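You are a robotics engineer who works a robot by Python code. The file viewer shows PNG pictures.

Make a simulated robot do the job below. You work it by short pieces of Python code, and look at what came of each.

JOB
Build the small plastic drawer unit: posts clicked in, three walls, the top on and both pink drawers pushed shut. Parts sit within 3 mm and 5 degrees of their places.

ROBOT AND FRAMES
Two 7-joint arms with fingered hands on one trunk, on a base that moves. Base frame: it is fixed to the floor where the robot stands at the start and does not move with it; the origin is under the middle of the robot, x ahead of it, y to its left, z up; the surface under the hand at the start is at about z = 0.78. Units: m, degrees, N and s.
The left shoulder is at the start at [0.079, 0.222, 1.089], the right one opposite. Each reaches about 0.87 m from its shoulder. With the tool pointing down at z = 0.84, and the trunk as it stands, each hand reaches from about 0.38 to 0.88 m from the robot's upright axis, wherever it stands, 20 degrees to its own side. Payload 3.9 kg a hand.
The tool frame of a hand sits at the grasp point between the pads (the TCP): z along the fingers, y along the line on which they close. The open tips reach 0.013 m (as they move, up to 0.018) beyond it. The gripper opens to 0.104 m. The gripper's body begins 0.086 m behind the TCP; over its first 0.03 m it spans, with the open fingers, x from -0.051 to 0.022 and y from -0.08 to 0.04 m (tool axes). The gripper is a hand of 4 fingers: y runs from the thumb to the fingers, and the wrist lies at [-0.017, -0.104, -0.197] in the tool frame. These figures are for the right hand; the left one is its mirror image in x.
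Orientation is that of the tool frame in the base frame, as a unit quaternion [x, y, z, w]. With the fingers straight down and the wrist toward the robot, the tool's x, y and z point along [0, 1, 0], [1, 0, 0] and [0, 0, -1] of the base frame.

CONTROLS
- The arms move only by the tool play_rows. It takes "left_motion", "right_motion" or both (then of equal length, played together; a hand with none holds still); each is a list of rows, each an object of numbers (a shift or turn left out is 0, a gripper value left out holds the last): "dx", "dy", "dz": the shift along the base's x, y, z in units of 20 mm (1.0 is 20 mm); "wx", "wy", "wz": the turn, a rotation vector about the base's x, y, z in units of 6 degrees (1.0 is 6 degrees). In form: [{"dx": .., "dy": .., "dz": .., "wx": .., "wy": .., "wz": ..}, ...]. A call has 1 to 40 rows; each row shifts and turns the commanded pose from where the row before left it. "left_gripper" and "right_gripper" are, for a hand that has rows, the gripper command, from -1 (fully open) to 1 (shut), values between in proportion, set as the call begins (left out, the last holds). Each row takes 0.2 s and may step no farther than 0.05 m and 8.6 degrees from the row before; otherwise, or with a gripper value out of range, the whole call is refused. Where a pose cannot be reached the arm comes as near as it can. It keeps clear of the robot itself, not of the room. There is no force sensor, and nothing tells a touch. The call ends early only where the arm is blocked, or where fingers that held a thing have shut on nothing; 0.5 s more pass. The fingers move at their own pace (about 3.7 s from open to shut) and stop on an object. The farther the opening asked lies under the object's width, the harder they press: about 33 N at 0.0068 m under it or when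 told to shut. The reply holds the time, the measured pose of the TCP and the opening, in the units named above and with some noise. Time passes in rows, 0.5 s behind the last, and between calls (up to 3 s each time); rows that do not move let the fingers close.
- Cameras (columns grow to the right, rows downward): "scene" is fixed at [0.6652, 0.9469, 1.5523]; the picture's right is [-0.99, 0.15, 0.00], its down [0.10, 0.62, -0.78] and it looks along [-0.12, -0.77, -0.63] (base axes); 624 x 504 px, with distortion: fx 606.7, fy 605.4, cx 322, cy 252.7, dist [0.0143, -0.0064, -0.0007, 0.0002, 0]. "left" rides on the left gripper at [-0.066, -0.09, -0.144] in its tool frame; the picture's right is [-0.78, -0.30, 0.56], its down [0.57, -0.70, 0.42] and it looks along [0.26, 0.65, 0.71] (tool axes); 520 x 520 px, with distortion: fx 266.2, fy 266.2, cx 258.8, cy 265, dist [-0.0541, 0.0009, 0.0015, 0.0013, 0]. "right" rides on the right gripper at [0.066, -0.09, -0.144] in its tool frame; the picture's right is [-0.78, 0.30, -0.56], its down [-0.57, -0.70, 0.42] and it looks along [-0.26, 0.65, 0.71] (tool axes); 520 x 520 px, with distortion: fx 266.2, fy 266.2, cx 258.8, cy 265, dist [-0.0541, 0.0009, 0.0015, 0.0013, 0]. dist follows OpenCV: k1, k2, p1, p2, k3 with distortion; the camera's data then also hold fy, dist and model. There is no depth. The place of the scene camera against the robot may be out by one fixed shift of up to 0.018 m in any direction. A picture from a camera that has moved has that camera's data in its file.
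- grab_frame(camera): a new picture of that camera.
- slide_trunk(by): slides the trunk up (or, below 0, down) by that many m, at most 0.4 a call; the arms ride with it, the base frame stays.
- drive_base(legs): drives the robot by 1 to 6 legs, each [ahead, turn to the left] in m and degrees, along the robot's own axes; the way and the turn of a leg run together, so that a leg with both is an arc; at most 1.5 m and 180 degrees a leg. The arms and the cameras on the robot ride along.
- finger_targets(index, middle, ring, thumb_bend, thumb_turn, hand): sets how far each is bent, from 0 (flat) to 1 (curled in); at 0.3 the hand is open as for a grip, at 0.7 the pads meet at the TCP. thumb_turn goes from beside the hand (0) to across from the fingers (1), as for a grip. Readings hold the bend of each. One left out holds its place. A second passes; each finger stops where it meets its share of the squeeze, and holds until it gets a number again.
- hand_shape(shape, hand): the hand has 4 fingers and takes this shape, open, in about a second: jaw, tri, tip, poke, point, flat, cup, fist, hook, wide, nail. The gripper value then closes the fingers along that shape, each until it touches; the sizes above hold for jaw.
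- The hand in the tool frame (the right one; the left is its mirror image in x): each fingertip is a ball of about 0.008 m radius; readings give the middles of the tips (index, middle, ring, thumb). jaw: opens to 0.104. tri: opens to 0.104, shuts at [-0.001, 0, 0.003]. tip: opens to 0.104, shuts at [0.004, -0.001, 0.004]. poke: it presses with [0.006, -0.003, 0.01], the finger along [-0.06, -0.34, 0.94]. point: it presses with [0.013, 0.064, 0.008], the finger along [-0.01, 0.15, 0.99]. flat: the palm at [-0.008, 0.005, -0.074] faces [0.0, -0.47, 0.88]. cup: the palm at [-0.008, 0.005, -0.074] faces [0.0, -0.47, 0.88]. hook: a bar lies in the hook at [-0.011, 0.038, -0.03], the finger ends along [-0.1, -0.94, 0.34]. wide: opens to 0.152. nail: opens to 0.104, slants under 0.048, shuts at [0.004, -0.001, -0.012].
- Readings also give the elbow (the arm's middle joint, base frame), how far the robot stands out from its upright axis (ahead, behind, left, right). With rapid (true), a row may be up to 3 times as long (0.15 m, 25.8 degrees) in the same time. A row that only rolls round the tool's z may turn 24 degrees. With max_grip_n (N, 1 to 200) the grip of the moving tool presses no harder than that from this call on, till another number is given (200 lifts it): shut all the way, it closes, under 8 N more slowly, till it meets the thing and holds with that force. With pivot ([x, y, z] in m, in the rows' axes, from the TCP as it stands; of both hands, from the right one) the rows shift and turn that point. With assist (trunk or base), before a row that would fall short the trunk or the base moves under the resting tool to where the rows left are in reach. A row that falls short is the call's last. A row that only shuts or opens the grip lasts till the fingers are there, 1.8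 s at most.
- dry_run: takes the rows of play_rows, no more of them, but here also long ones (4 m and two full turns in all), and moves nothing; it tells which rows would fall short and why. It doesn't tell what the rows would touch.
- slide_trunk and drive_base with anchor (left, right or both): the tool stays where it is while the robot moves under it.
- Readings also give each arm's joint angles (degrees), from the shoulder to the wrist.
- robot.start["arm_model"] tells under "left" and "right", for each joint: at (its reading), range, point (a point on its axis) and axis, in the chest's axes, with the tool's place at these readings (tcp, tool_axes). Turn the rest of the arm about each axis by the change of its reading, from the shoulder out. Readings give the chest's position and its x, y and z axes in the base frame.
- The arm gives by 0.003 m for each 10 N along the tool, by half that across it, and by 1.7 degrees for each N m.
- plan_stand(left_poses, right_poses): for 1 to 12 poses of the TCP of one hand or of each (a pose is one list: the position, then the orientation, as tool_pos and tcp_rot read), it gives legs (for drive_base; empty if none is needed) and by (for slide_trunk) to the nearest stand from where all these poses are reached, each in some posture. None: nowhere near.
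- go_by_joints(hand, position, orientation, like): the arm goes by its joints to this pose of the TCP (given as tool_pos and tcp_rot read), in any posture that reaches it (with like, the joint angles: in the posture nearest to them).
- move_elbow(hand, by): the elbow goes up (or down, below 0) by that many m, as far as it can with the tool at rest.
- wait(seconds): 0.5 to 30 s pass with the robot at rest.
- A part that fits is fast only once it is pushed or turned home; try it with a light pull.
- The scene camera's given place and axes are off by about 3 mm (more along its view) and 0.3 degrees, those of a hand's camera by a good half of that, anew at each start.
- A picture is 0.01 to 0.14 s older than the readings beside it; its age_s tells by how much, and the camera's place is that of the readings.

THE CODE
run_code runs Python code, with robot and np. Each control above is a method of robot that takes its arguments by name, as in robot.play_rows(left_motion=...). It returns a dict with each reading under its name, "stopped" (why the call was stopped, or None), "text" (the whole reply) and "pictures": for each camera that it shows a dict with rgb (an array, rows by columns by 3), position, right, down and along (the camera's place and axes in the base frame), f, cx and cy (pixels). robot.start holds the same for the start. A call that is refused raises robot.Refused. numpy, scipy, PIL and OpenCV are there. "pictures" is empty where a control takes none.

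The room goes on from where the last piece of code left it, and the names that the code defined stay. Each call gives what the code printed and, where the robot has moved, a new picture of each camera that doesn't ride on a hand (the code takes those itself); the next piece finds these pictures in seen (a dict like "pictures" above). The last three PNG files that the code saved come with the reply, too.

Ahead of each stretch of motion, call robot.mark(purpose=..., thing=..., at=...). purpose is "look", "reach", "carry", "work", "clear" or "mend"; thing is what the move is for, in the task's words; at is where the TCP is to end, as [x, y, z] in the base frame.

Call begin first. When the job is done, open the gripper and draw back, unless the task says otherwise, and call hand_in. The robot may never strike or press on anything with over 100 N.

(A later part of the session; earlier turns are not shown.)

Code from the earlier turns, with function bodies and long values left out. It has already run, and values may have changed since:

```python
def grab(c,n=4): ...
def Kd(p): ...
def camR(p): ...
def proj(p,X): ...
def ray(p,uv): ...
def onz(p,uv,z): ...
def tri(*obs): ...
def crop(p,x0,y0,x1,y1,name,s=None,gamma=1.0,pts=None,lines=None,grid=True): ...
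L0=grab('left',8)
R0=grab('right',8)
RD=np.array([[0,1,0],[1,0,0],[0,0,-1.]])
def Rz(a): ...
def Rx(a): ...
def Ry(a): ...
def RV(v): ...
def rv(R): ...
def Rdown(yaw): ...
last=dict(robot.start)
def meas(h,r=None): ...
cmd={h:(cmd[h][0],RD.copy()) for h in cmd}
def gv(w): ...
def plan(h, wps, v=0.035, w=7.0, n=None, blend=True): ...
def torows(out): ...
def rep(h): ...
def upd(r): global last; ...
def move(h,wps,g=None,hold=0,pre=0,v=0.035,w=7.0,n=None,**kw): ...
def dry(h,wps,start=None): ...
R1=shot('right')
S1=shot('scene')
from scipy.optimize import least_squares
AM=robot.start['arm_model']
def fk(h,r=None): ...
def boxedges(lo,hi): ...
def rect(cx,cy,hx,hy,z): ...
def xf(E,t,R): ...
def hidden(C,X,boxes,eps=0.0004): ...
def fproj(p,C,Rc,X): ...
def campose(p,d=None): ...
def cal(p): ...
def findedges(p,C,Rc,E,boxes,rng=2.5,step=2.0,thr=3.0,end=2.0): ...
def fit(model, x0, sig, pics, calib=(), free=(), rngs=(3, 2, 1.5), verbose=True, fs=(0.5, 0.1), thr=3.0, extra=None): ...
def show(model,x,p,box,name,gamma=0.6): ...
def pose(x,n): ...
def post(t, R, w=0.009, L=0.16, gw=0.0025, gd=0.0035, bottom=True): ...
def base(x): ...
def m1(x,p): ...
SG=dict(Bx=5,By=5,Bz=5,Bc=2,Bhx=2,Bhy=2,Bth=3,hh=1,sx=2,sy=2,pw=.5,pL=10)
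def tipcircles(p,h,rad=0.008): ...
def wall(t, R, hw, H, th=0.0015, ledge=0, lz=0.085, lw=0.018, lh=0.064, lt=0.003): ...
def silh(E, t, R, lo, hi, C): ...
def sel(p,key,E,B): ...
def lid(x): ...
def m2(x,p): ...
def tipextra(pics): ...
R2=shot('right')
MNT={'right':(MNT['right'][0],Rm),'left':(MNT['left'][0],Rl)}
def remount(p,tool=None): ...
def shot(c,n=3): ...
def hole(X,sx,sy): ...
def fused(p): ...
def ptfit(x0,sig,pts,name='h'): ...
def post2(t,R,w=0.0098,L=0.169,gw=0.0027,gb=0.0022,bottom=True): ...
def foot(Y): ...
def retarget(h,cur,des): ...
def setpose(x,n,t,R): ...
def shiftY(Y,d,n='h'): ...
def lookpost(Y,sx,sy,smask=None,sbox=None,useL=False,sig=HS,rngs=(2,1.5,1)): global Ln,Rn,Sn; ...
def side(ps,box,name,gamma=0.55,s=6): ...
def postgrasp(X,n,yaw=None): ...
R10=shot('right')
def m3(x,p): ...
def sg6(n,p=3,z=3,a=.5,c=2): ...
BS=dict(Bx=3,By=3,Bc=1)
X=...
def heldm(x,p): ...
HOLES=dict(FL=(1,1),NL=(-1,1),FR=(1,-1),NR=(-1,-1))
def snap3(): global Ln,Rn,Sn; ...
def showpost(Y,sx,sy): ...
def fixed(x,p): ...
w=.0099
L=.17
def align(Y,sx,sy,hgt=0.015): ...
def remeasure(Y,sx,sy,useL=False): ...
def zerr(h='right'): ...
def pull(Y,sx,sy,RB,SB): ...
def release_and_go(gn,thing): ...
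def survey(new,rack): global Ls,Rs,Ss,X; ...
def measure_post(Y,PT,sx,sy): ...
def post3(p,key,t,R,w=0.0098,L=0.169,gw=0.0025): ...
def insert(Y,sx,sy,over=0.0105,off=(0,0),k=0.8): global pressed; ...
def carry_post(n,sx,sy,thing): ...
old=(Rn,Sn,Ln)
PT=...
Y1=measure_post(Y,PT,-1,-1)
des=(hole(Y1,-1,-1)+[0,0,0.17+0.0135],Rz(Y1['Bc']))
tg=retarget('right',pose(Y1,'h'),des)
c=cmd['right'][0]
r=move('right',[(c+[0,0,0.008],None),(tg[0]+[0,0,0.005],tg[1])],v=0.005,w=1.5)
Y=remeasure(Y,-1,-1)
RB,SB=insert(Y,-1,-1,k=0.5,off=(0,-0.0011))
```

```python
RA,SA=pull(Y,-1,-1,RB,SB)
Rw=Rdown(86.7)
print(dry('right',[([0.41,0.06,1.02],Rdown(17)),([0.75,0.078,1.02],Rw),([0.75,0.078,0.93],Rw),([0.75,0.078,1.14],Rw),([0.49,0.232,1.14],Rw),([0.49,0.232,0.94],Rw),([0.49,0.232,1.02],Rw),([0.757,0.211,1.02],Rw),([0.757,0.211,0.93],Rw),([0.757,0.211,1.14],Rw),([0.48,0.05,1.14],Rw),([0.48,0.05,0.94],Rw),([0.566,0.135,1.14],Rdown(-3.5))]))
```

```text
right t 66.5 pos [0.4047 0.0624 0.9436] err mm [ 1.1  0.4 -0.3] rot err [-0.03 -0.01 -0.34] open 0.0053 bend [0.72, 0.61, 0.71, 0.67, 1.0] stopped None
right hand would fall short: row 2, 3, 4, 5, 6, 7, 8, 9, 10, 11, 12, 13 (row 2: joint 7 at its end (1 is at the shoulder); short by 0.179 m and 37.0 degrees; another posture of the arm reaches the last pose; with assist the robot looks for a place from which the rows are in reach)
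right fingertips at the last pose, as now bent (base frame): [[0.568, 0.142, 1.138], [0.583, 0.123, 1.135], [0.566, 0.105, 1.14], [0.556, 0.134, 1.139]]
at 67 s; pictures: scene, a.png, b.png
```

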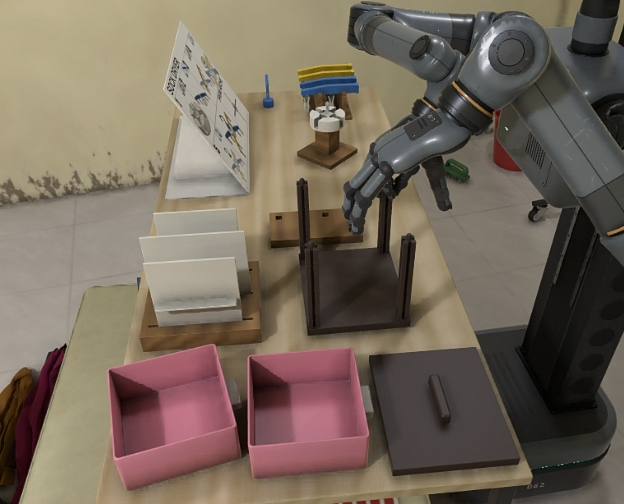

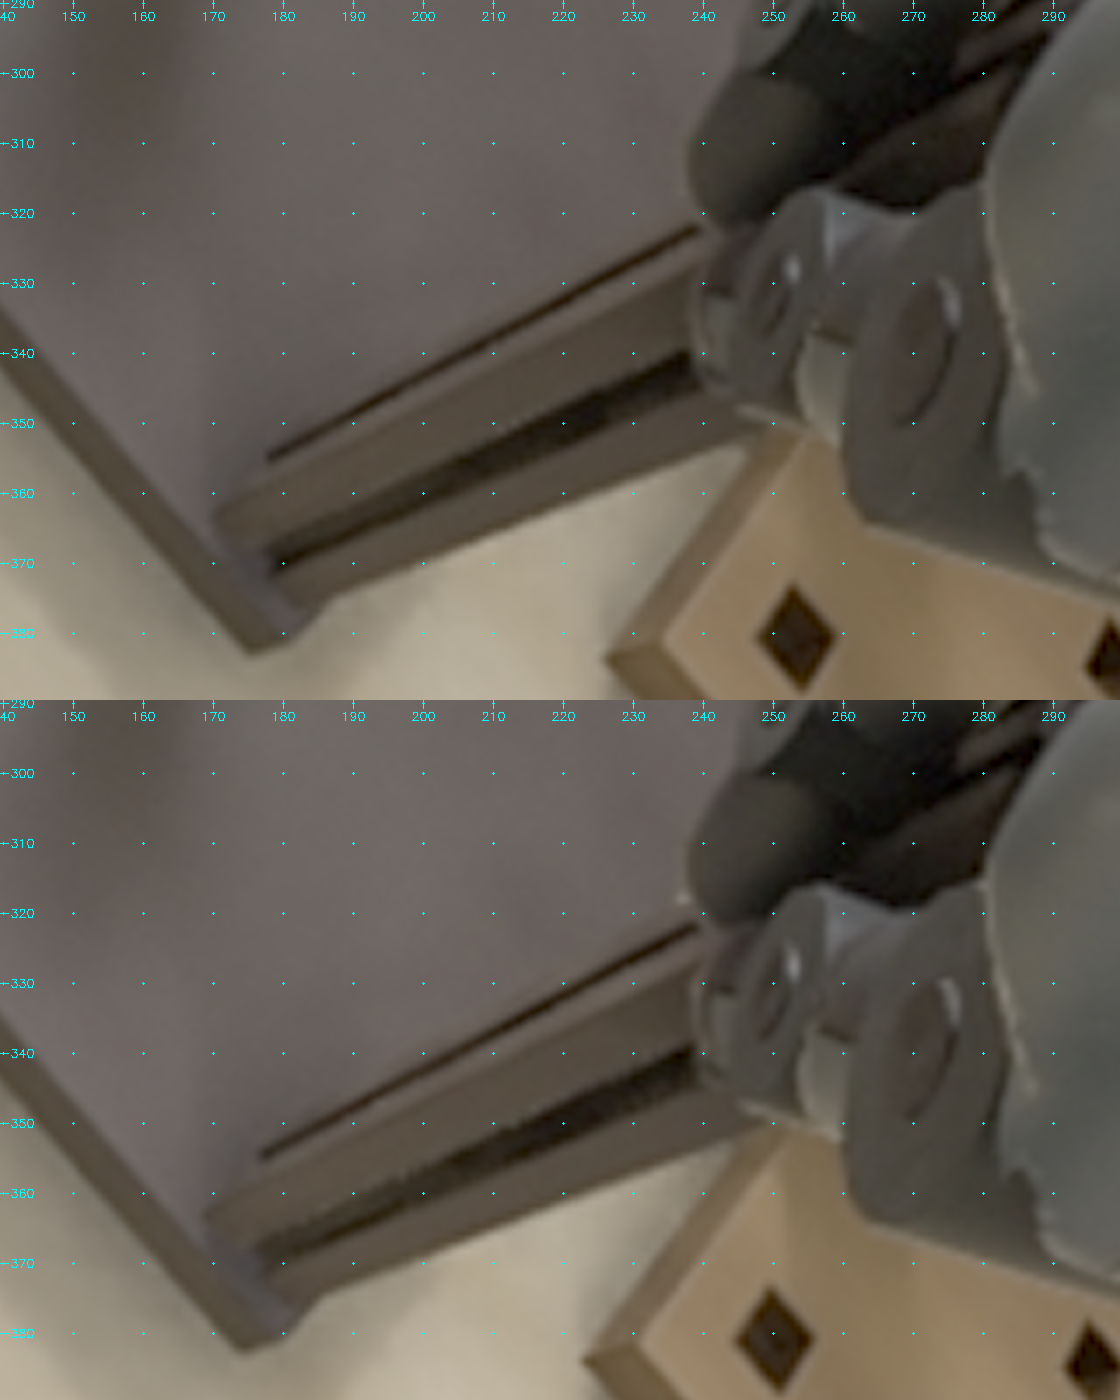

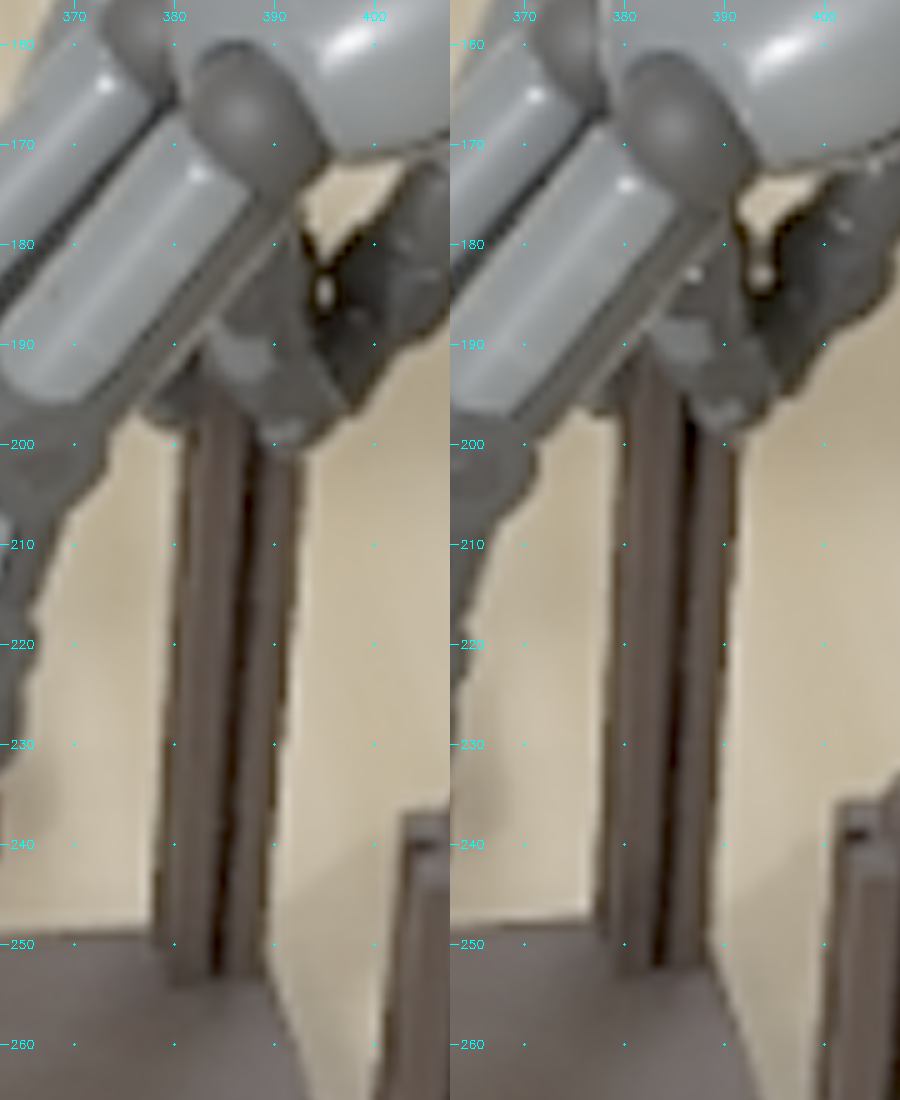

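```python
Lw=Rdown(-93.3)
print(last['right_joint angles'],last['left_joint angles'])
print(dry('left',[([0.75,0.211,1.02],Lw),([0.757,0.211,0.93],Lw),([0.757,0.211,1.14],Lw),([0.48,0.05,1.14],Lw),([0.48,0.05,0.94],Lw),([0.48,0.05,1.02],Lw),([0.75,0.144,1.02],Lw),([0.75,0.144,0.93],Lw),([0.75,0.144,1.14],Lw),([0.566,0.135,1.14],Rdown(-3.5)),([0.566,0.135,.94],Rdown(-3.5)),([0.566,0.135,1.02],Rdown(-3.5)),([0.75,0.078,1.02],Lw),([0.75,0.078,0.93],Lw),([0.75,0.078,1.14],Lw),([0.49,0.232,1.14],Lw),([0.49,0.232,0.94],Lw)]))
def fkq(h,q,chest=None):
    m=AM[h];q=np.array(q)-np.array(m['at']);p=np.array(m['tcp']);R=np.array(m['tool_axes']).T;P=np.array(m['point'],float)
    for i in range(6,-1,-1):
        a=np.array(m['axis'][i]);Q=RV(a/np.linalg.norm(a)*q[i]);c=np.array(m['point'][i]);p=c+Q@(p-c);R=Q@R;P[i+1:]=c+(P[i+1:]-c)@Q.T
    ch=np.array(last['chest position'] if chest is None else chest);return ch+p,R,ch+P
def ik(h,pos,R,q0,chest=None,wq=0.002):
    lo,hi=np.array(AM[h]['range']).T;q0=np.clip(np.array(q0,float),lo+1,hi-1)
    f=lambda q:(lambda a:np.r_[(a[0]-pos)*1000,rv(a[1]@R.T)*3,(q-q0)*wq*10])(fkq(h,q,chest))
    s=least_squares(f,q0,bounds=(lo,hi));return s.x,np.linalg.norm(s.fun[:6])
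q=last['left_joint angles']
for p,R in [([0.6,0.3,1.08],Rdown(-45)),([0.757,0.211,0.93],Lw),([0.757,0.211,1.14],Lw),([0.48,0.05,1.14],Lw),([0.48,0.05,0.94],Lw),([0.75,0.078,0.93],Lw),([0.49,0.232,1.14],Lw)]:
    q,e=ik('left',np.array(p),R,q);print(p,q.round(0),round(e,2),fkq('left',q)[2][[3,5]].round(2).tolist())
def simcam(h,t,R):
    p=dict(f=266.2,fy=266.2,cx=258.8,cy=265.,dist=R0['dist']);p['position']=t+R@MNT[h][0];p['right'],p['down'],p['along']=MNT[h][1]@R.T;return p
tops=np.array([hole(X,*HOLES[n])+[0,0,0.17] for n in ['FL','NL','FR','NR']])
for t,R in [([0.38,-0.12,1.0],Rdown(35)),([0.36,-0.10,1.0],Rdown(45)),([0.33,-0.06,1.0],Rdown(35)),([0.33,-0.08,1.02],Rz(35)@Ry(-15)@RD)]:
    p=simcam('right',np.array(t),R);print(t,p['position'],proj(p,tops).round(0).tolist());print(dry('right',[([0.403,0.062,1.0],cmd['right'][1]),(t,R)]).split('\n')[0])
```

```text
[85.0, 41.3, -60.3, 123.1, -122.4, 95.3, -101.4] [27.5, 78.6, 17.5, 123.5, 81.4, -103.4, 36.9]
left hand would fall short: row 1, 2, 3, 4, 7, 8, 9, 10, 13, 14, 15, 16 (row 1: the arm is stretched; short by 0.045 m and 13.0 degrees; another posture of the arm reaches the last pose; with assist the robot looks for a place from which the rows are in reach)
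left fingertips at the last pose, as now bent (base frame): [[0.475, 0.174, 0.937], [0.497, 0.172, 0.936], [0.521, 0.171, 0.94], [0.493, 0.292, 0.939]]
[0.6, 0.3, 1.08] [  53.   58.   -5.   95.   84. -100.  -10.] 0.02 [[0.28, 0.43, 1.04], [0.54, 0.39, 1.28]]
[0.757, 0.211, 0.93] [ 85.  29. -36.  21.  91. -90. -84.] 32.58 [[0.38, 0.26, 1.11], [0.73, 0.31, 1.13]]
[0.757, 0.211, 1.14] [102.  34. -35.  21.  91. -98. -75.] 57.31 [[0.36, 0.26, 1.2], [0.69, 0.31, 1.32]]
[0.48, 0.05, 1.14] [ 81.  56. -32. 103. 119. -92. -18.] 0.02 [[0.33, 0.38, 1.14], [0.5, 0.15, 1.34]]
[0.48, 0.05, 0.94] [ 59.  60. -41. 119. 105. -74. -26.] 0.01 [[0.29, 0.42, 1.05], [0.5, 0.15, 1.14]]
[0.75, 0.078, 0.93] [ 89.  19. -38.  21.  91. -85. -75.] 24.57 [[0.38, 0.2, 1.11], [0.73, 0.18, 1.13]]
[0.49, 0.232, 1.14] [  68.   73.  -20.   96.  128. -105.  -37.] 0.02 [[0.26, 0.45, 1.13], [0.51, 0.34, 1.34]]
[0.38, -0.12, 1.0] [ 0.2684 -0.1176  1.144 ] [[226.0, 65.0], [119.0, 27.0], [280.0, 161.0], [172.0, 150.0]]
every row is in reach
[0.36, -0.1, 1.0] [ 0.2497 -0.117   1.144 ] [[277.0, 103.0], [190.0, 64.0], [319.0, 194.0], [224.0, 175.0]]
every row is in reach
[0.33, -0.06, 1.0] [ 0.2184 -0.0576  1.144 ] [[267.0, 100.0], [178.0, 72.0], [323.0, 196.0], [240.0, 198.0]]
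every row is in reach
[0.33, -0.08, 1.02] [ 0.1904 -0.0972  1.1358] [[221.0, 149.0], [143.0, 122.0], [276.0, 225.0], [202.0, 221.0]]
right hand would fall short: row 2 (row 2: joint 4 at its end (1 is at the shoulder); short by 0.054 m and 8.0 degrees; the last pose is in reach with the trunk moved by -0.05 m; with assist the robot looks for a place from which the rows are in reach)
at 67 s; pictures: scene
```

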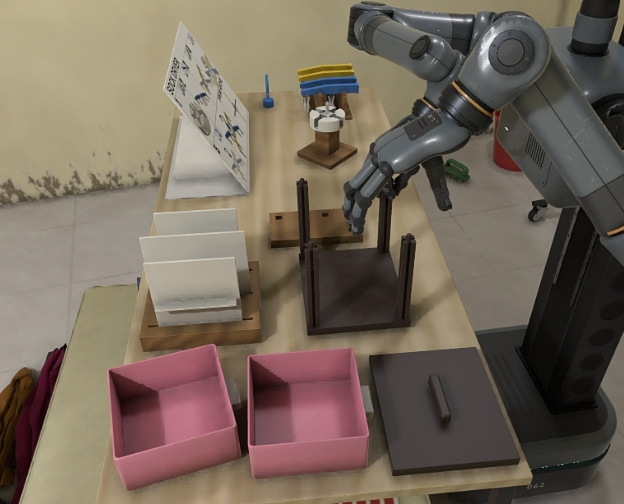

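```python
def Lt(yaw,tilt): return Rz(yaw+90)@Ry(-tilt)@Rdown(-90)
for tilt in (15,20,28):
    A=Lt(-93.3,tilt);B=Lt(-3.5,tilt)
    wp=[([0.75,0.211,1.02],A),([0.757,0.211,0.93],A),([0.757,0.211,0.99],A),([0.68,0.2,1.14],A),([0.48,0.05,1.14],A),([0.48,0.05,0.94],A),([0.48,0.05,1.02],A),([0.75,0.144,1.02],A),([0.75,0.144,0.93],A),([0.75,0.144,0.99],A),([0.69,0.144,1.14],A),([0.566,0.135,1.14],B),([0.566,0.135,.94],B),([0.566,0.135,1.02],B),([0.75,0.078,1.02],A),([0.75,0.078,0.93],A),([0.75,0.078,0.99],A),([0.68,0.1,1.14],A),([0.49,0.232,1.14],A),([0.49,0.232,0.94],A)]
    print(tilt,A[:,2],dry('left',wp).split('\n')[0])
    q=last['left_joint angles']
    if tilt==20:
      for p,R in wp:
        q,e=ik('left',np.array(p),R,q);print('  ',p,q.round(0),round(e,2),fkq('left',q)[2][[3,5]].round(2).tolist())
```

```text
15 [ 0.2584 -0.0149 -0.9659] left hand would fall short: row 1, 3 (row 1: the arm is stretched; short by 0.004 m and 1.0 degrees; another posture of the arm reaches the last pose; with assist the robot looks for a place from which the rows are in reach)
20 [ 0.3415 -0.0197 -0.9397] every row is in reach
   [0.75, 0.211, 1.02] [ 80.  33. -17.  42.  78. -94. -82.] 0.11 [[0.37, 0.29, 1.1], [0.7, 0.32, 1.21]]
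   [0.757, 0.211, 0.93] [ 71.  31. -18.  44.  77. -88. -86.] 0.0 [[0.37, 0.3, 1.05], [0.71, 0.32, 1.12]]
   [0.757, 0.211, 0.99] [ 79.  32. -18.  39.  77. -92. -84.] 0.01 [[0.37, 0.29, 1.09], [0.71, 0.32, 1.18]]
   [0.68, 0.2, 1.14] [  80.   40.  -12.   64.   83. -106.  -63.] 0.01 [[0.36, 0.33, 1.11], [0.63, 0.31, 1.33]]
   [0.48, 0.05, 1.14] [  65.   37.  -10.  119.   89. -105.  -18.] 0.01 [[0.35, 0.34, 1.04], [0.43, 0.16, 1.33]]
   [0.48, 0.05, 0.94] [ 35.  40. -21. 133.  71. -88. -30.] 0.01 [[0.26, 0.38, 0.92], [0.43, 0.16, 1.13]]
   [0.48, 0.05, 1.02] [ 47.  39. -16. 130.  80. -95. -24.] 0.0 [[0.3, 0.37, 0.96], [0.43, 0.16, 1.21]]
   [0.75, 0.144, 1.02] [ 79.  31. -23.  48.  80. -90. -74.] 0.06 [[0.37, 0.28, 1.09], [0.7, 0.25, 1.21]]
   [0.75, 0.144, 0.93] [ 69.  30. -23.  54.  78. -84. -76.] 0.0 [[0.36, 0.29, 1.04], [0.7, 0.25, 1.12]]
   [0.75, 0.144, 0.99] [ 75.  31. -23.  51.  80. -88. -74.] 0.0 [[0.37, 0.29, 1.07], [0.7, 0.25, 1.18]]
   [0.69, 0.144, 1.14] [  83.   37.  -18.   63.   84. -100.  -60.] 0.0 [[0.37, 0.31, 1.12], [0.64, 0.25, 1.33]]
   [0.566, 0.135, 1.14] [  85.   53.  -44.  111.   61. -115.   50.] 0.02 [[0.34, 0.36, 1.14], [0.46, 0.09, 1.33]]
   [0.566, 0.135, 0.94] [  64.   56.  -58.  123.   43. -101.   61.] 0.01 [[0.31, 0.4, 1.05], [0.46, 0.09, 1.13]]
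   [0.566, 0.135, 1.02] [  71.   56.  -51.  121.   52. -107.   57.] 0.0 [[0.32, 0.39, 1.09], [0.46, 0.09, 1.21]]
   [0.75, 0.078, 1.02] [ 82.  28. -31.  48.  84. -84. -69.] 0.07 [[0.38, 0.26, 1.1], [0.7, 0.19, 1.21]]
   [0.75, 0.078, 0.93] [ 72.  27. -32.  54.  82. -78. -70.] 0.0 [[0.37, 0.27, 1.05], [0.7, 0.19, 1.12]]
   [0.75, 0.078, 0.99] [ 79.  28. -31.  51.  83. -82. -69.] 0.0 [[0.38, 0.27, 1.08], [0.7, 0.19, 1.18]]
   [0.68, 0.1, 1.14] [ 84.  38. -25.  68.  89. -95. -54.] 0.01 [[0.37, 0.31, 1.12], [0.63, 0.21, 1.33]]
   [0.49, 0.232, 1.14] [  51.   57.    9.  113.  106. -110.  -37.] 0.01 [[0.28, 0.43, 1.04], [0.44, 0.34, 1.33]]
   [0.49, 0.232, 0.94] [ 18.  49.   8. 127.  90. -96. -53.] 0.01 [[0.18, 0.44, 0.92], [0.44, 0.34, 1.13]]
28 [ 0.4687 -0.027  -0.8829] left hand would fall short: row 13 (row 13: the arm would meet the other arm; short by 0.008 m and 0.0 degrees; another posture of the arm reaches the last pose; with assist the robot looks for a place from which the rows are in reach)
at 67 s; pictures: scene
```

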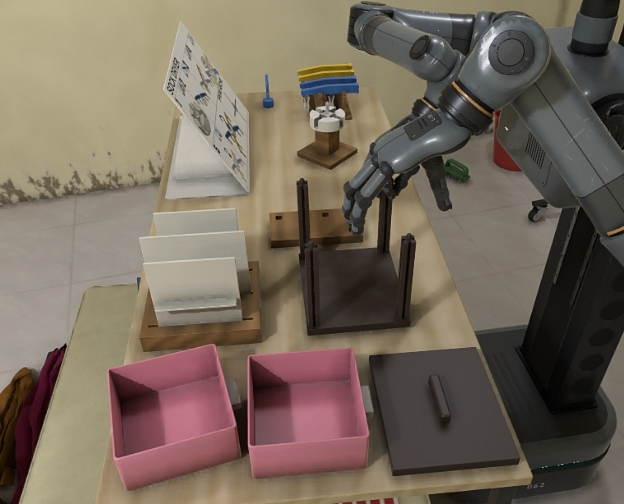

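```python
def move2(wl,wr,gl=None,gr=None,vl=0.04,vr=0.03,w=7.5,**kw):
    n=max(len(plan('left',wl,vl,w)),len(plan('right',wr,vr,w)))-1
    ol=plan('left',wl,vl,w,n);orr=plan('right',wr,vr,w,n);a=dict(left_motion=torows(ol),right_motion=torows(orr))
    if gl is not None:a['left_gripper']=gl
    if gr is not None:a['right_gripper']=gr
    r=robot.play_rows(**a,**kw);cmd['left']=ol[-1];cmd['right']=orr[-1];upd(r);rep('left');rep('right')
    if r['stopped']:print(r['text'])
    return r
c=cmd['right'][0]
r=move('right',[(c-[0,0,0.0055],None)],n=1)
robot.mark(purpose='clear',thing='fourth post',at=[0.35,-0.07,1.0])
r=move('right',[],g=gv(0.046),hold=1)
def wallgrasp(n):
    t,R=pose(X,'w'+n);return t+R@np.array([-0.004,0,-0.026]),Lt(X[f'w{n}c']-90,20)
gw=wallgrasp('1')
robot.mark(purpose='reach',thing='first side wall',at=list(gw[0]))
r=move2([(gw[0]+[-0.03,0.012,0.10],gw[1]),(gw[0]+[-0.008,0,0.055],gw[1])],[([c[0],c[1],1.0],None),([c[0]-0.01,c[1]-0.025,1.012],None),([0.35,-0.07,1.005],Rdown(38))],gl=gv(0.034),vl=[0.04,0.02])
print(r['left_elbow'],r['left_joint angles'],fk('left')[0]-cmd['left'][0],r['left_fingertips'])
placed=['FL','NL','FR','NR']
Rs=shot('right');Ss=shot('scene');Ls=shot('left')
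for p in (Rs,Ss,Ls):p['posts']=list(placed)
def walls(x,p,ns='123'):
    E=[];B=[]
    for n,l in zip('123',(1,0,-1)):
        if n in ns:
            e,b=wall(*pose(x,'w'+n),x['wb' if n=='2' else 'ws']/1000,x['wH']/1000,x['wt']/1000,l);E+=e;B+=b
    return E,B
def mall(x,p):
    a=heldm(x,p);b=walls(x,p,p.get('walls','123'));return a[0]+b[0],a[1]+b[1]
show(mall,X,Rs,(0,0,520,520),'a');show(mall,X,Ls,(0,0,520,520),'b')
```

```text
right t 67.1 pos [0.4033 0.0611 0.9408] err mm [-0.3 -0.9  2.4] rot err [ 0.02 -0.34 -0.41] open 0.0053 bend [0.72, 0.61, 0.71, 0.67, 1.0] stopped None
right t 68.6 pos [0.4029 0.0622 0.939 ] err mm [-0.7  0.2  0.6] rot err [ 0.12  0.01 -0.09] open 0.0451 bend [0.52, 0.52, 0.53, 0.53, 1.0] stopped None
left t 72.7 pos [0.7504 0.2122 0.9805] err mm [ 0.1  1.  -1.7] rot err [-0.14  0.08 -0.01] open 0.0333 bend [0.57, 0.57, 0.57, 0.58, 1.0] stopped None
right t 72.7 pos [ 0.3496 -0.0695  1.0052] err mm [-0.4  0.5  0.2] rot err [ 0.1  -0.05 -0.21] open 0.0458 bend [0.52, 0.52, 0.53, 0.53, 1.0] stopped None
[0.3639, 0.3172, 1.0823] [75.4, 37.7, -26.3, 47.1, 86.9, -88.4, -80.6] [-0.0011  0.0006 -0.0009] [[-0.0099, 0.0255, 0.0035], [0.0109, 0.0243, 0.0041], [0.0322, 0.0246, -0.0003], [0.0, -0.0264, 0.0032]]
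at 73 s; pictures: scene, a.png, b.png
```

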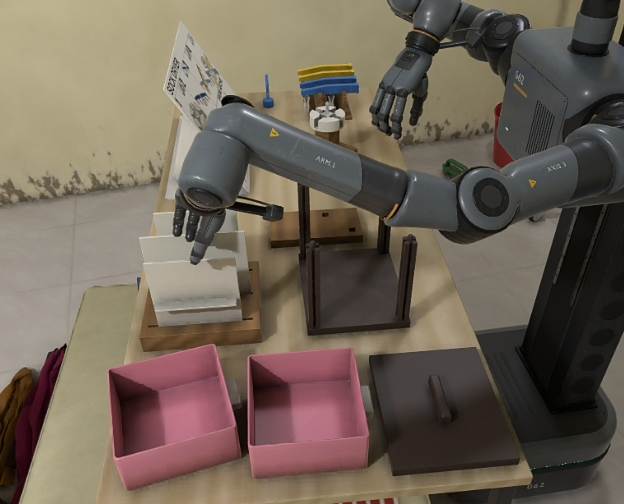

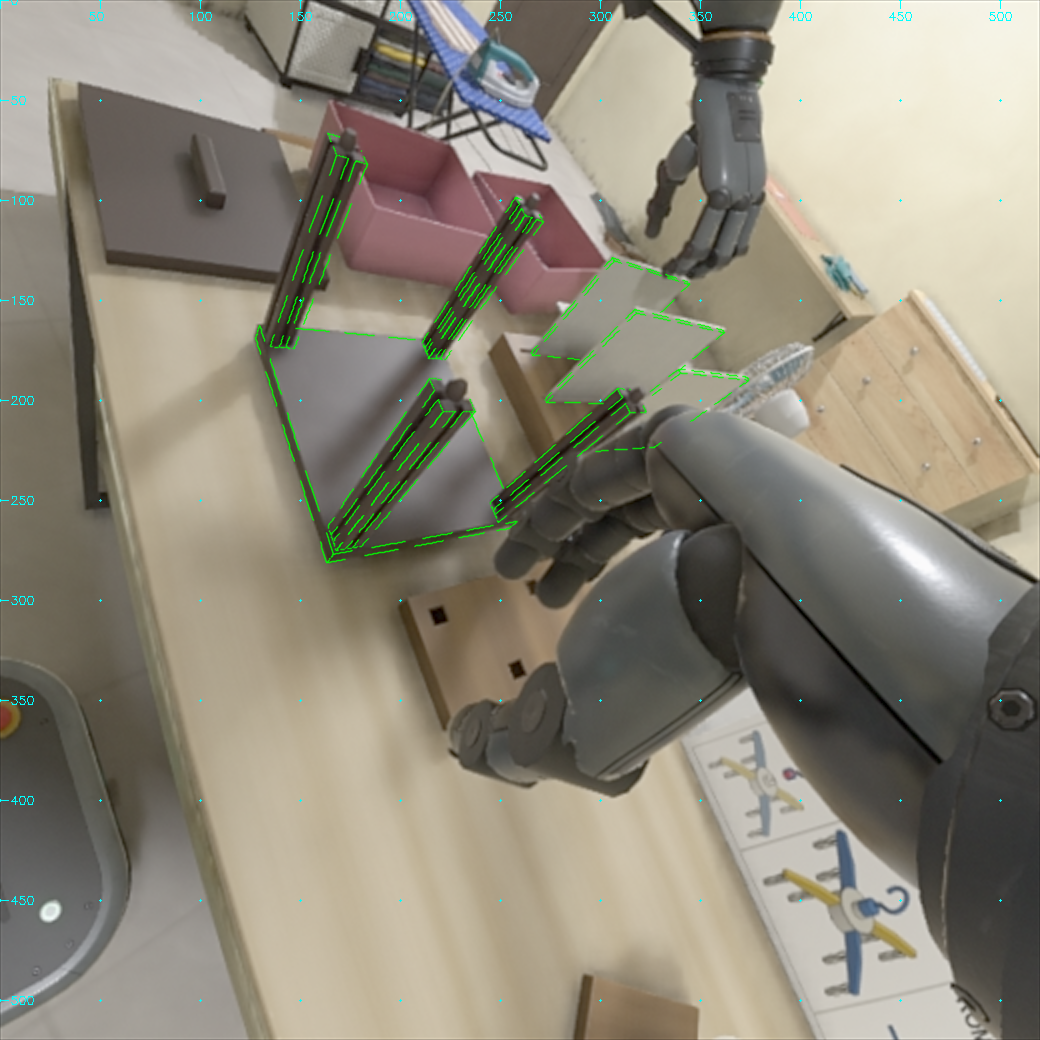

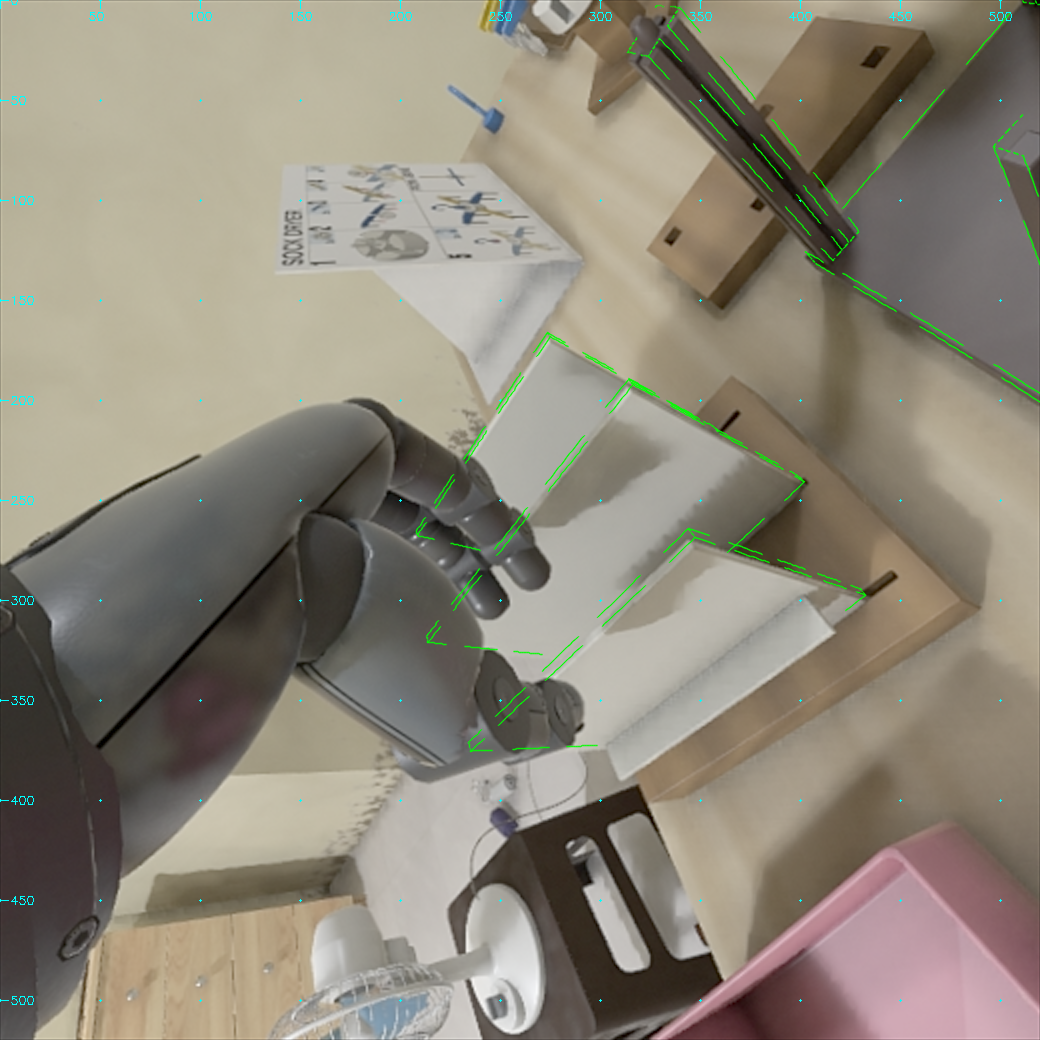

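```python
hidden.__defaults__=(0.00003,)
RHM=[[(245,275),(262,248),(290,225),(340,200),(520,285),(520,520),(440,520),(330,402),(222,385),(222,350),(278,330),(270,305),(248,292)]]
LHM=[[(0,280),(100,225),(175,197),(235,225),(276,275),(276,295),(256,310),(243,322),(292,345),(292,372),(205,392),(60,520),(0,520)]]
Rs['mask']=RHM;Ls['mask']=LHM;Ss['mask']=[[(170,100),(624,100),(624,240),(440,245),(390,225),(300,185),(285,222),(225,225),(205,268),(170,240)]]
X['Bx']+=1
X=fit(heldm,X,BS,[Rs,Ss,Ls],free=[Rs,Ls],rngs=(4,2.5,1.5),fs=(1.5,0.2))
for n in placed:setpose(X,n,hole(X,*HOLES[n])+[0,0,0.170],Rz(X['Bc']))
sg=dict(BS)
for n in placed:sg.update(sg6(n))
X=fit(m3,X,sg,[Rs,Ss,Ls],free=[Rs,Ls],rngs=(2,1.2),fs=(1.5,0.2))
for n in placed:print(n,np.round((pose(X,n)[0]-hole(X,*HOLES[n]))*1000,1))
show(mall,X,Rs,(120,50,390,290),'a');show(mall,X,Ls,(260,160,450,400),'b',1.3);crop(Ls,310,240,440,330,'c',gamma=1.5)
```

```text
Bx=490.25(0.06) By=139.85(0.13) Bc=-3.16(0.03)
n,med [(979, 0.17), (678, 0.2), (272, 0.13)]
  d [ 0.44 -1.18  1.8   0.28 -0.09  0.03]
  d [-1.49 -1.9   0.04 -0.19  0.02 -0.24]
Bx=490.02(0.11) By=139.90(0.15) Bc=-3.12(0.07) FLx=571.67(0.25) FLy=227.60(0.57) FLz=967.96(0.78) FLa=-0.00(0.19) FLb=-0.05(0.11) FLc=-3.49(0.72) NLx=419.94(0.55) NLy=239.25(1.21) NLz=967.34(0.82) NLa=0.09(0.37) NLb=-0.09(0.19) NLc=-4.59(0.74) FRx=561.81(0.26) FRy=43.54(0.42) FRz=969.01(0.43) FRa=-0.15(0.15) FRb=0.15(0.10) FRc=-5.00(1.01) NRx=409.55(0.65) NRy=53.60(0.60) NRz=967.57(0.95) NRa=-0.20(0.23) NRb=0.27(0.28) NRc=0.07(0.57)
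n,med [(948, 0.13), (672, 0.18), (257, 0.11)]
  d [-0.06 -0.37  0.39  0.19 -0.16  0.02]
  d [-1.22 -0.78 -0.41 -0.17 -0.   -0.05]
FL [  0.    0.  168.9]
NL [  1.5   3.3 168.2]
FR [  0.2  -0.3 169.9]
NR [  1.1   1.4 168.5]
at 73 s; pictures: a.png, b.png, c.png
```

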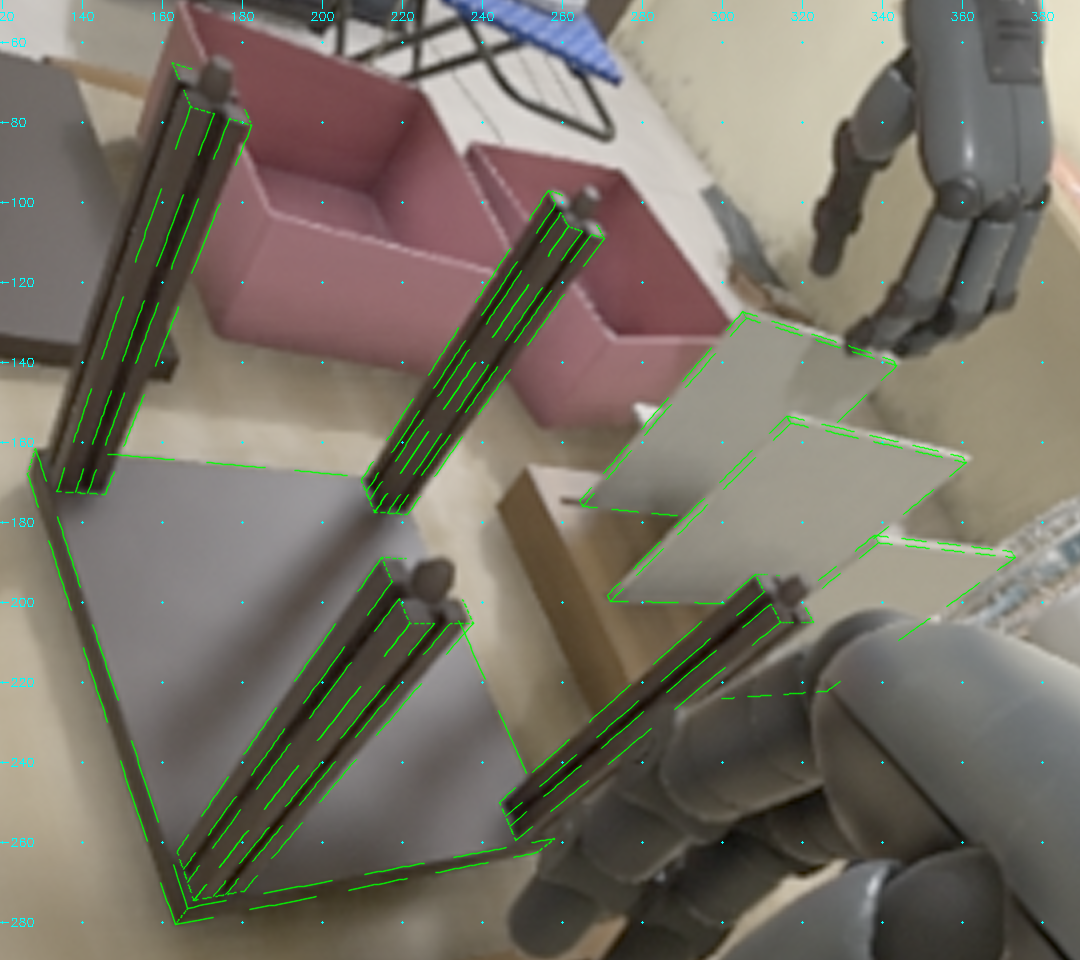

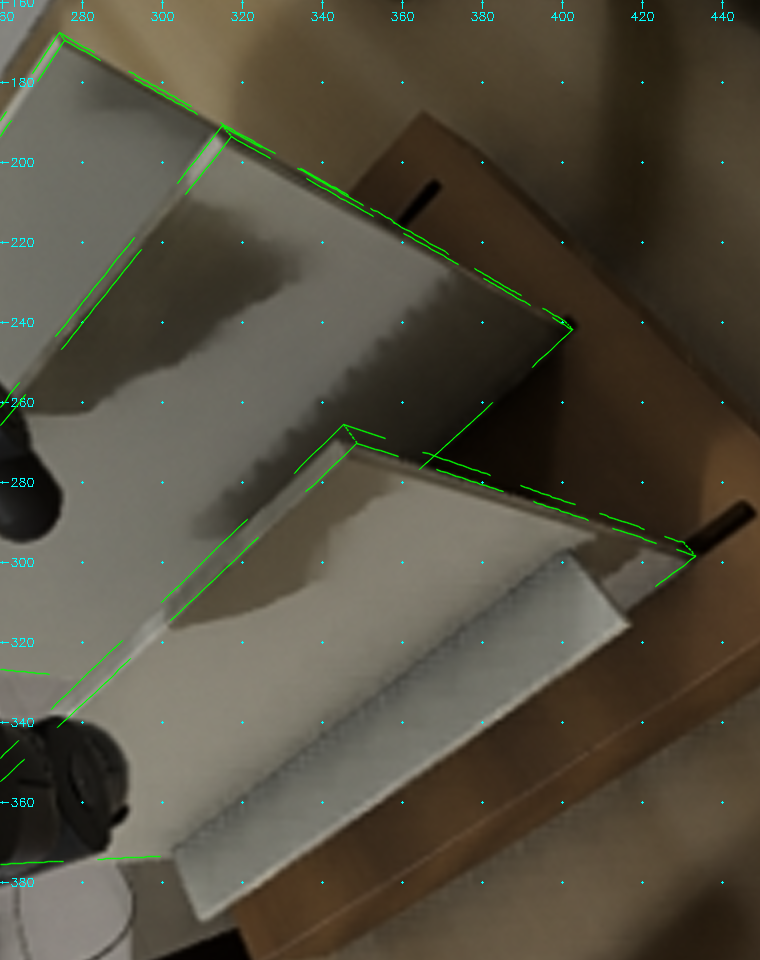

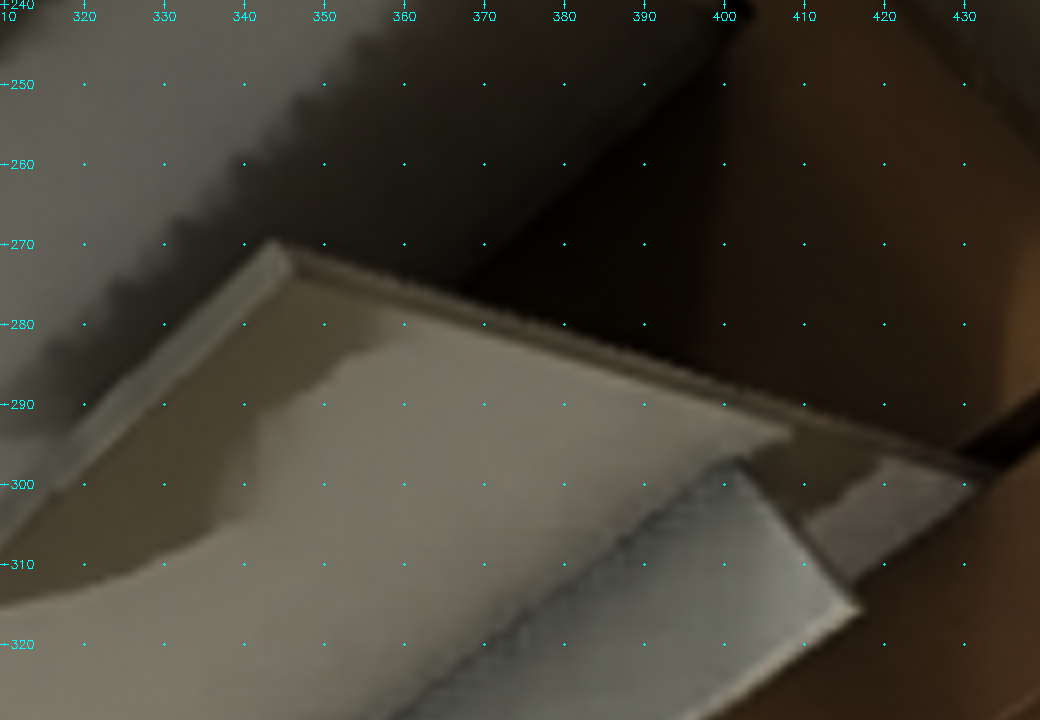

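```python
def wallE(p,key,t,R,hw,H,ledge,x,bottom=True):
    th=x['wt']/1000;lo,hi=np.array([-hw,-th,-H]),np.array([hw,th,0])
    E=boxedges(lo,hi)
    if key not in p:
        C,Rc=campose(p);EW=xf(E,t,R);s=silh(EW,t,R,lo,hi,C);o=R.T@(C-t);keep=[]
        for (a,b),k in zip(E,s):
            m=(a+b)/2;m2=m*[1,-1,1]
            if abs(a[1]-b[1])>1e-6: keep.append(False);continue
            uv=fproj(p,C,Rc,xf([m,m2,m+(b-a)*.01],t,R));tg=uv[2]-uv[0];tg/=np.linalg.norm(tg);d=uv[1]-uv[0];sep=abs(d[0]*tg[1]-d[1]*tg[0])
            keep.append(k or (sep>2.8 and m[1]*o[1]>0))
        p[key]=keep
    E=[e for e,k in zip(E,p[key]) if k];B=[(t,R,lo,hi)]
    if ledge:
        lh,lw,lz,lt=x['lh']/1000,x['lw']/1000,x['lz']/1000,0.003;y0,y1=ledge*th,ledge*(th+lw)
        B.append((t,R,[-lh,min(y0,y1),-lz-lt],[lh,max(y0,y1),-lz]))
        if p.get('ledge',1):
            A=lambda *a:np.array(a)
            E+=[(A(-lh,y0,-lz),A(lh,y0,-lz)),(A(-lh,y1,-lz-lt),A(lh,y1,-lz-lt)),(A(-lh,y0,-lz),A(-lh,y1,-lz)),(A(lh,y0,-lz),A(lh,y1,-lz))]
    return list(xf(E,t,R)),B
LED={'1':1,'2':0,'3':-1}
def walls(x,p,ns='123'):
    E=[];B=[]
    for n in ns:
        e,b=wallE(p,'we'+n,*pose(x,'w'+n),x['wb' if n=='2' else 'ws']/1000,x['wH']/1000,LED[n],x);E+=e;B+=b
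    return E,B
X.update(wt=1.5,ws=69,wb=84,lh=65,lw=20,lz=85)
def wo(x,p):
    E,B=walls(x,p)
    if p is Rs or p is Ls or p is Ss: a=heldm(x,p);E+=a[0];B+=a[1]
    return E,B
sg={k:SG[k] for k in SG if k[0]=='w' and k!='wt'};sg.update(lh=3,lw=3,lz=5)
X=fit(wo,X,sg,[Rs,Ls,S1,R0,R1,R2,R10,L0],free=[Rs,Ls],rngs=(4,2.5,1.5),fs=(1.5,0.2))
gw=wallgrasp('1');print(gw[0]);print(campose(Ls)[0]-Ls['position'])
cmd['left']=(cmd['left'][0]+[0,0.0006,-0.0005],cmd['left'][1])
r=move('left',[(gw[0]+[-0.002,0,0.03],gw[1]),gw],v=0.015)
La=shot('left');Ra=shot('right');La['posts']=Ra['posts']=placed;La['d']=Ls['d'];Ra['d']=Rs['d']
show(mall,X,La,(180,180,450,420),'b',1.0)
r=move('left',[],g=1,hold=1);print(r['left_fingertips'])
Lb=shot('left');Rb_=shot('right');Lb['posts']=Rb_['posts']=placed;Lb['d']=Ls['d'];Rb_['d']=Rs['d']
show(mall,X,Lb,(180,180,450,420),'c',1.0);show(mall,X,Rb_,(250,80,390,220),'a',1.0)
```

```text
w1x=762.36(0.07) w1y=211.19(0.06) w1z=953.73(0.06) w1a=-0.64(0.05) w1c=-3.39(0.04) w2x=758.15(0.08) w2y=143.81(0.06) w2z=953.70(0.06) w2a=0.42(0.04) w2c=-3.29(0.04) w3x=754.55(0.08) w3y=77.72(0.05) w3z=954.98(0.07) w3a=0.62(0.03) w3c=-3.44(0.03) ws=70.14(0.06) wb=85.28(0.08) wH=138.83(0.11) lh=65.85(0.15) lw=19.21(0.07) lz=82.30(0.12)
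n,med [(1162, 0.18), (596, 0.17), (364, 0.19), (419, 0.21), (457, 0.21), (367, 0.22), (374, 0.17), (352, 0.21)]
  d [ 0.6  -1.1   2.17  0.27 -0.02  0.04]
  d [ 0.42 -2.84  0.64 -0.03  0.07 -0.07]
[0.7584 0.2111 0.9277]
[-0.0002 -0.0007 -0.0031]
left t 74.3 pos [0.7576 0.2114 0.9288] err mm [-0.8  0.3  1.1] rot err [-0.14  0.08  0.22] open 0.0333 bend [0.57, 0.57, 0.57, 0.58, 1.0] stopped None
left t 76.8 pos [0.7579 0.2114 0.9284] err mm [-0.5  0.3  0.7] rot err [-0.08  0.06 -0.12] open 0.0 bend [0.71, 0.71, 0.7, 0.69, 1.0] stopped None
[[-0.0072, 0.0047, 0.0029], [0.011, 0.0062, 0.004], [0.0303, 0.0051, 0.0006], [0.0005, -0.0086, 0.0017]]
at 77 s; pictures: scene, b.png, c.png, a.png
```

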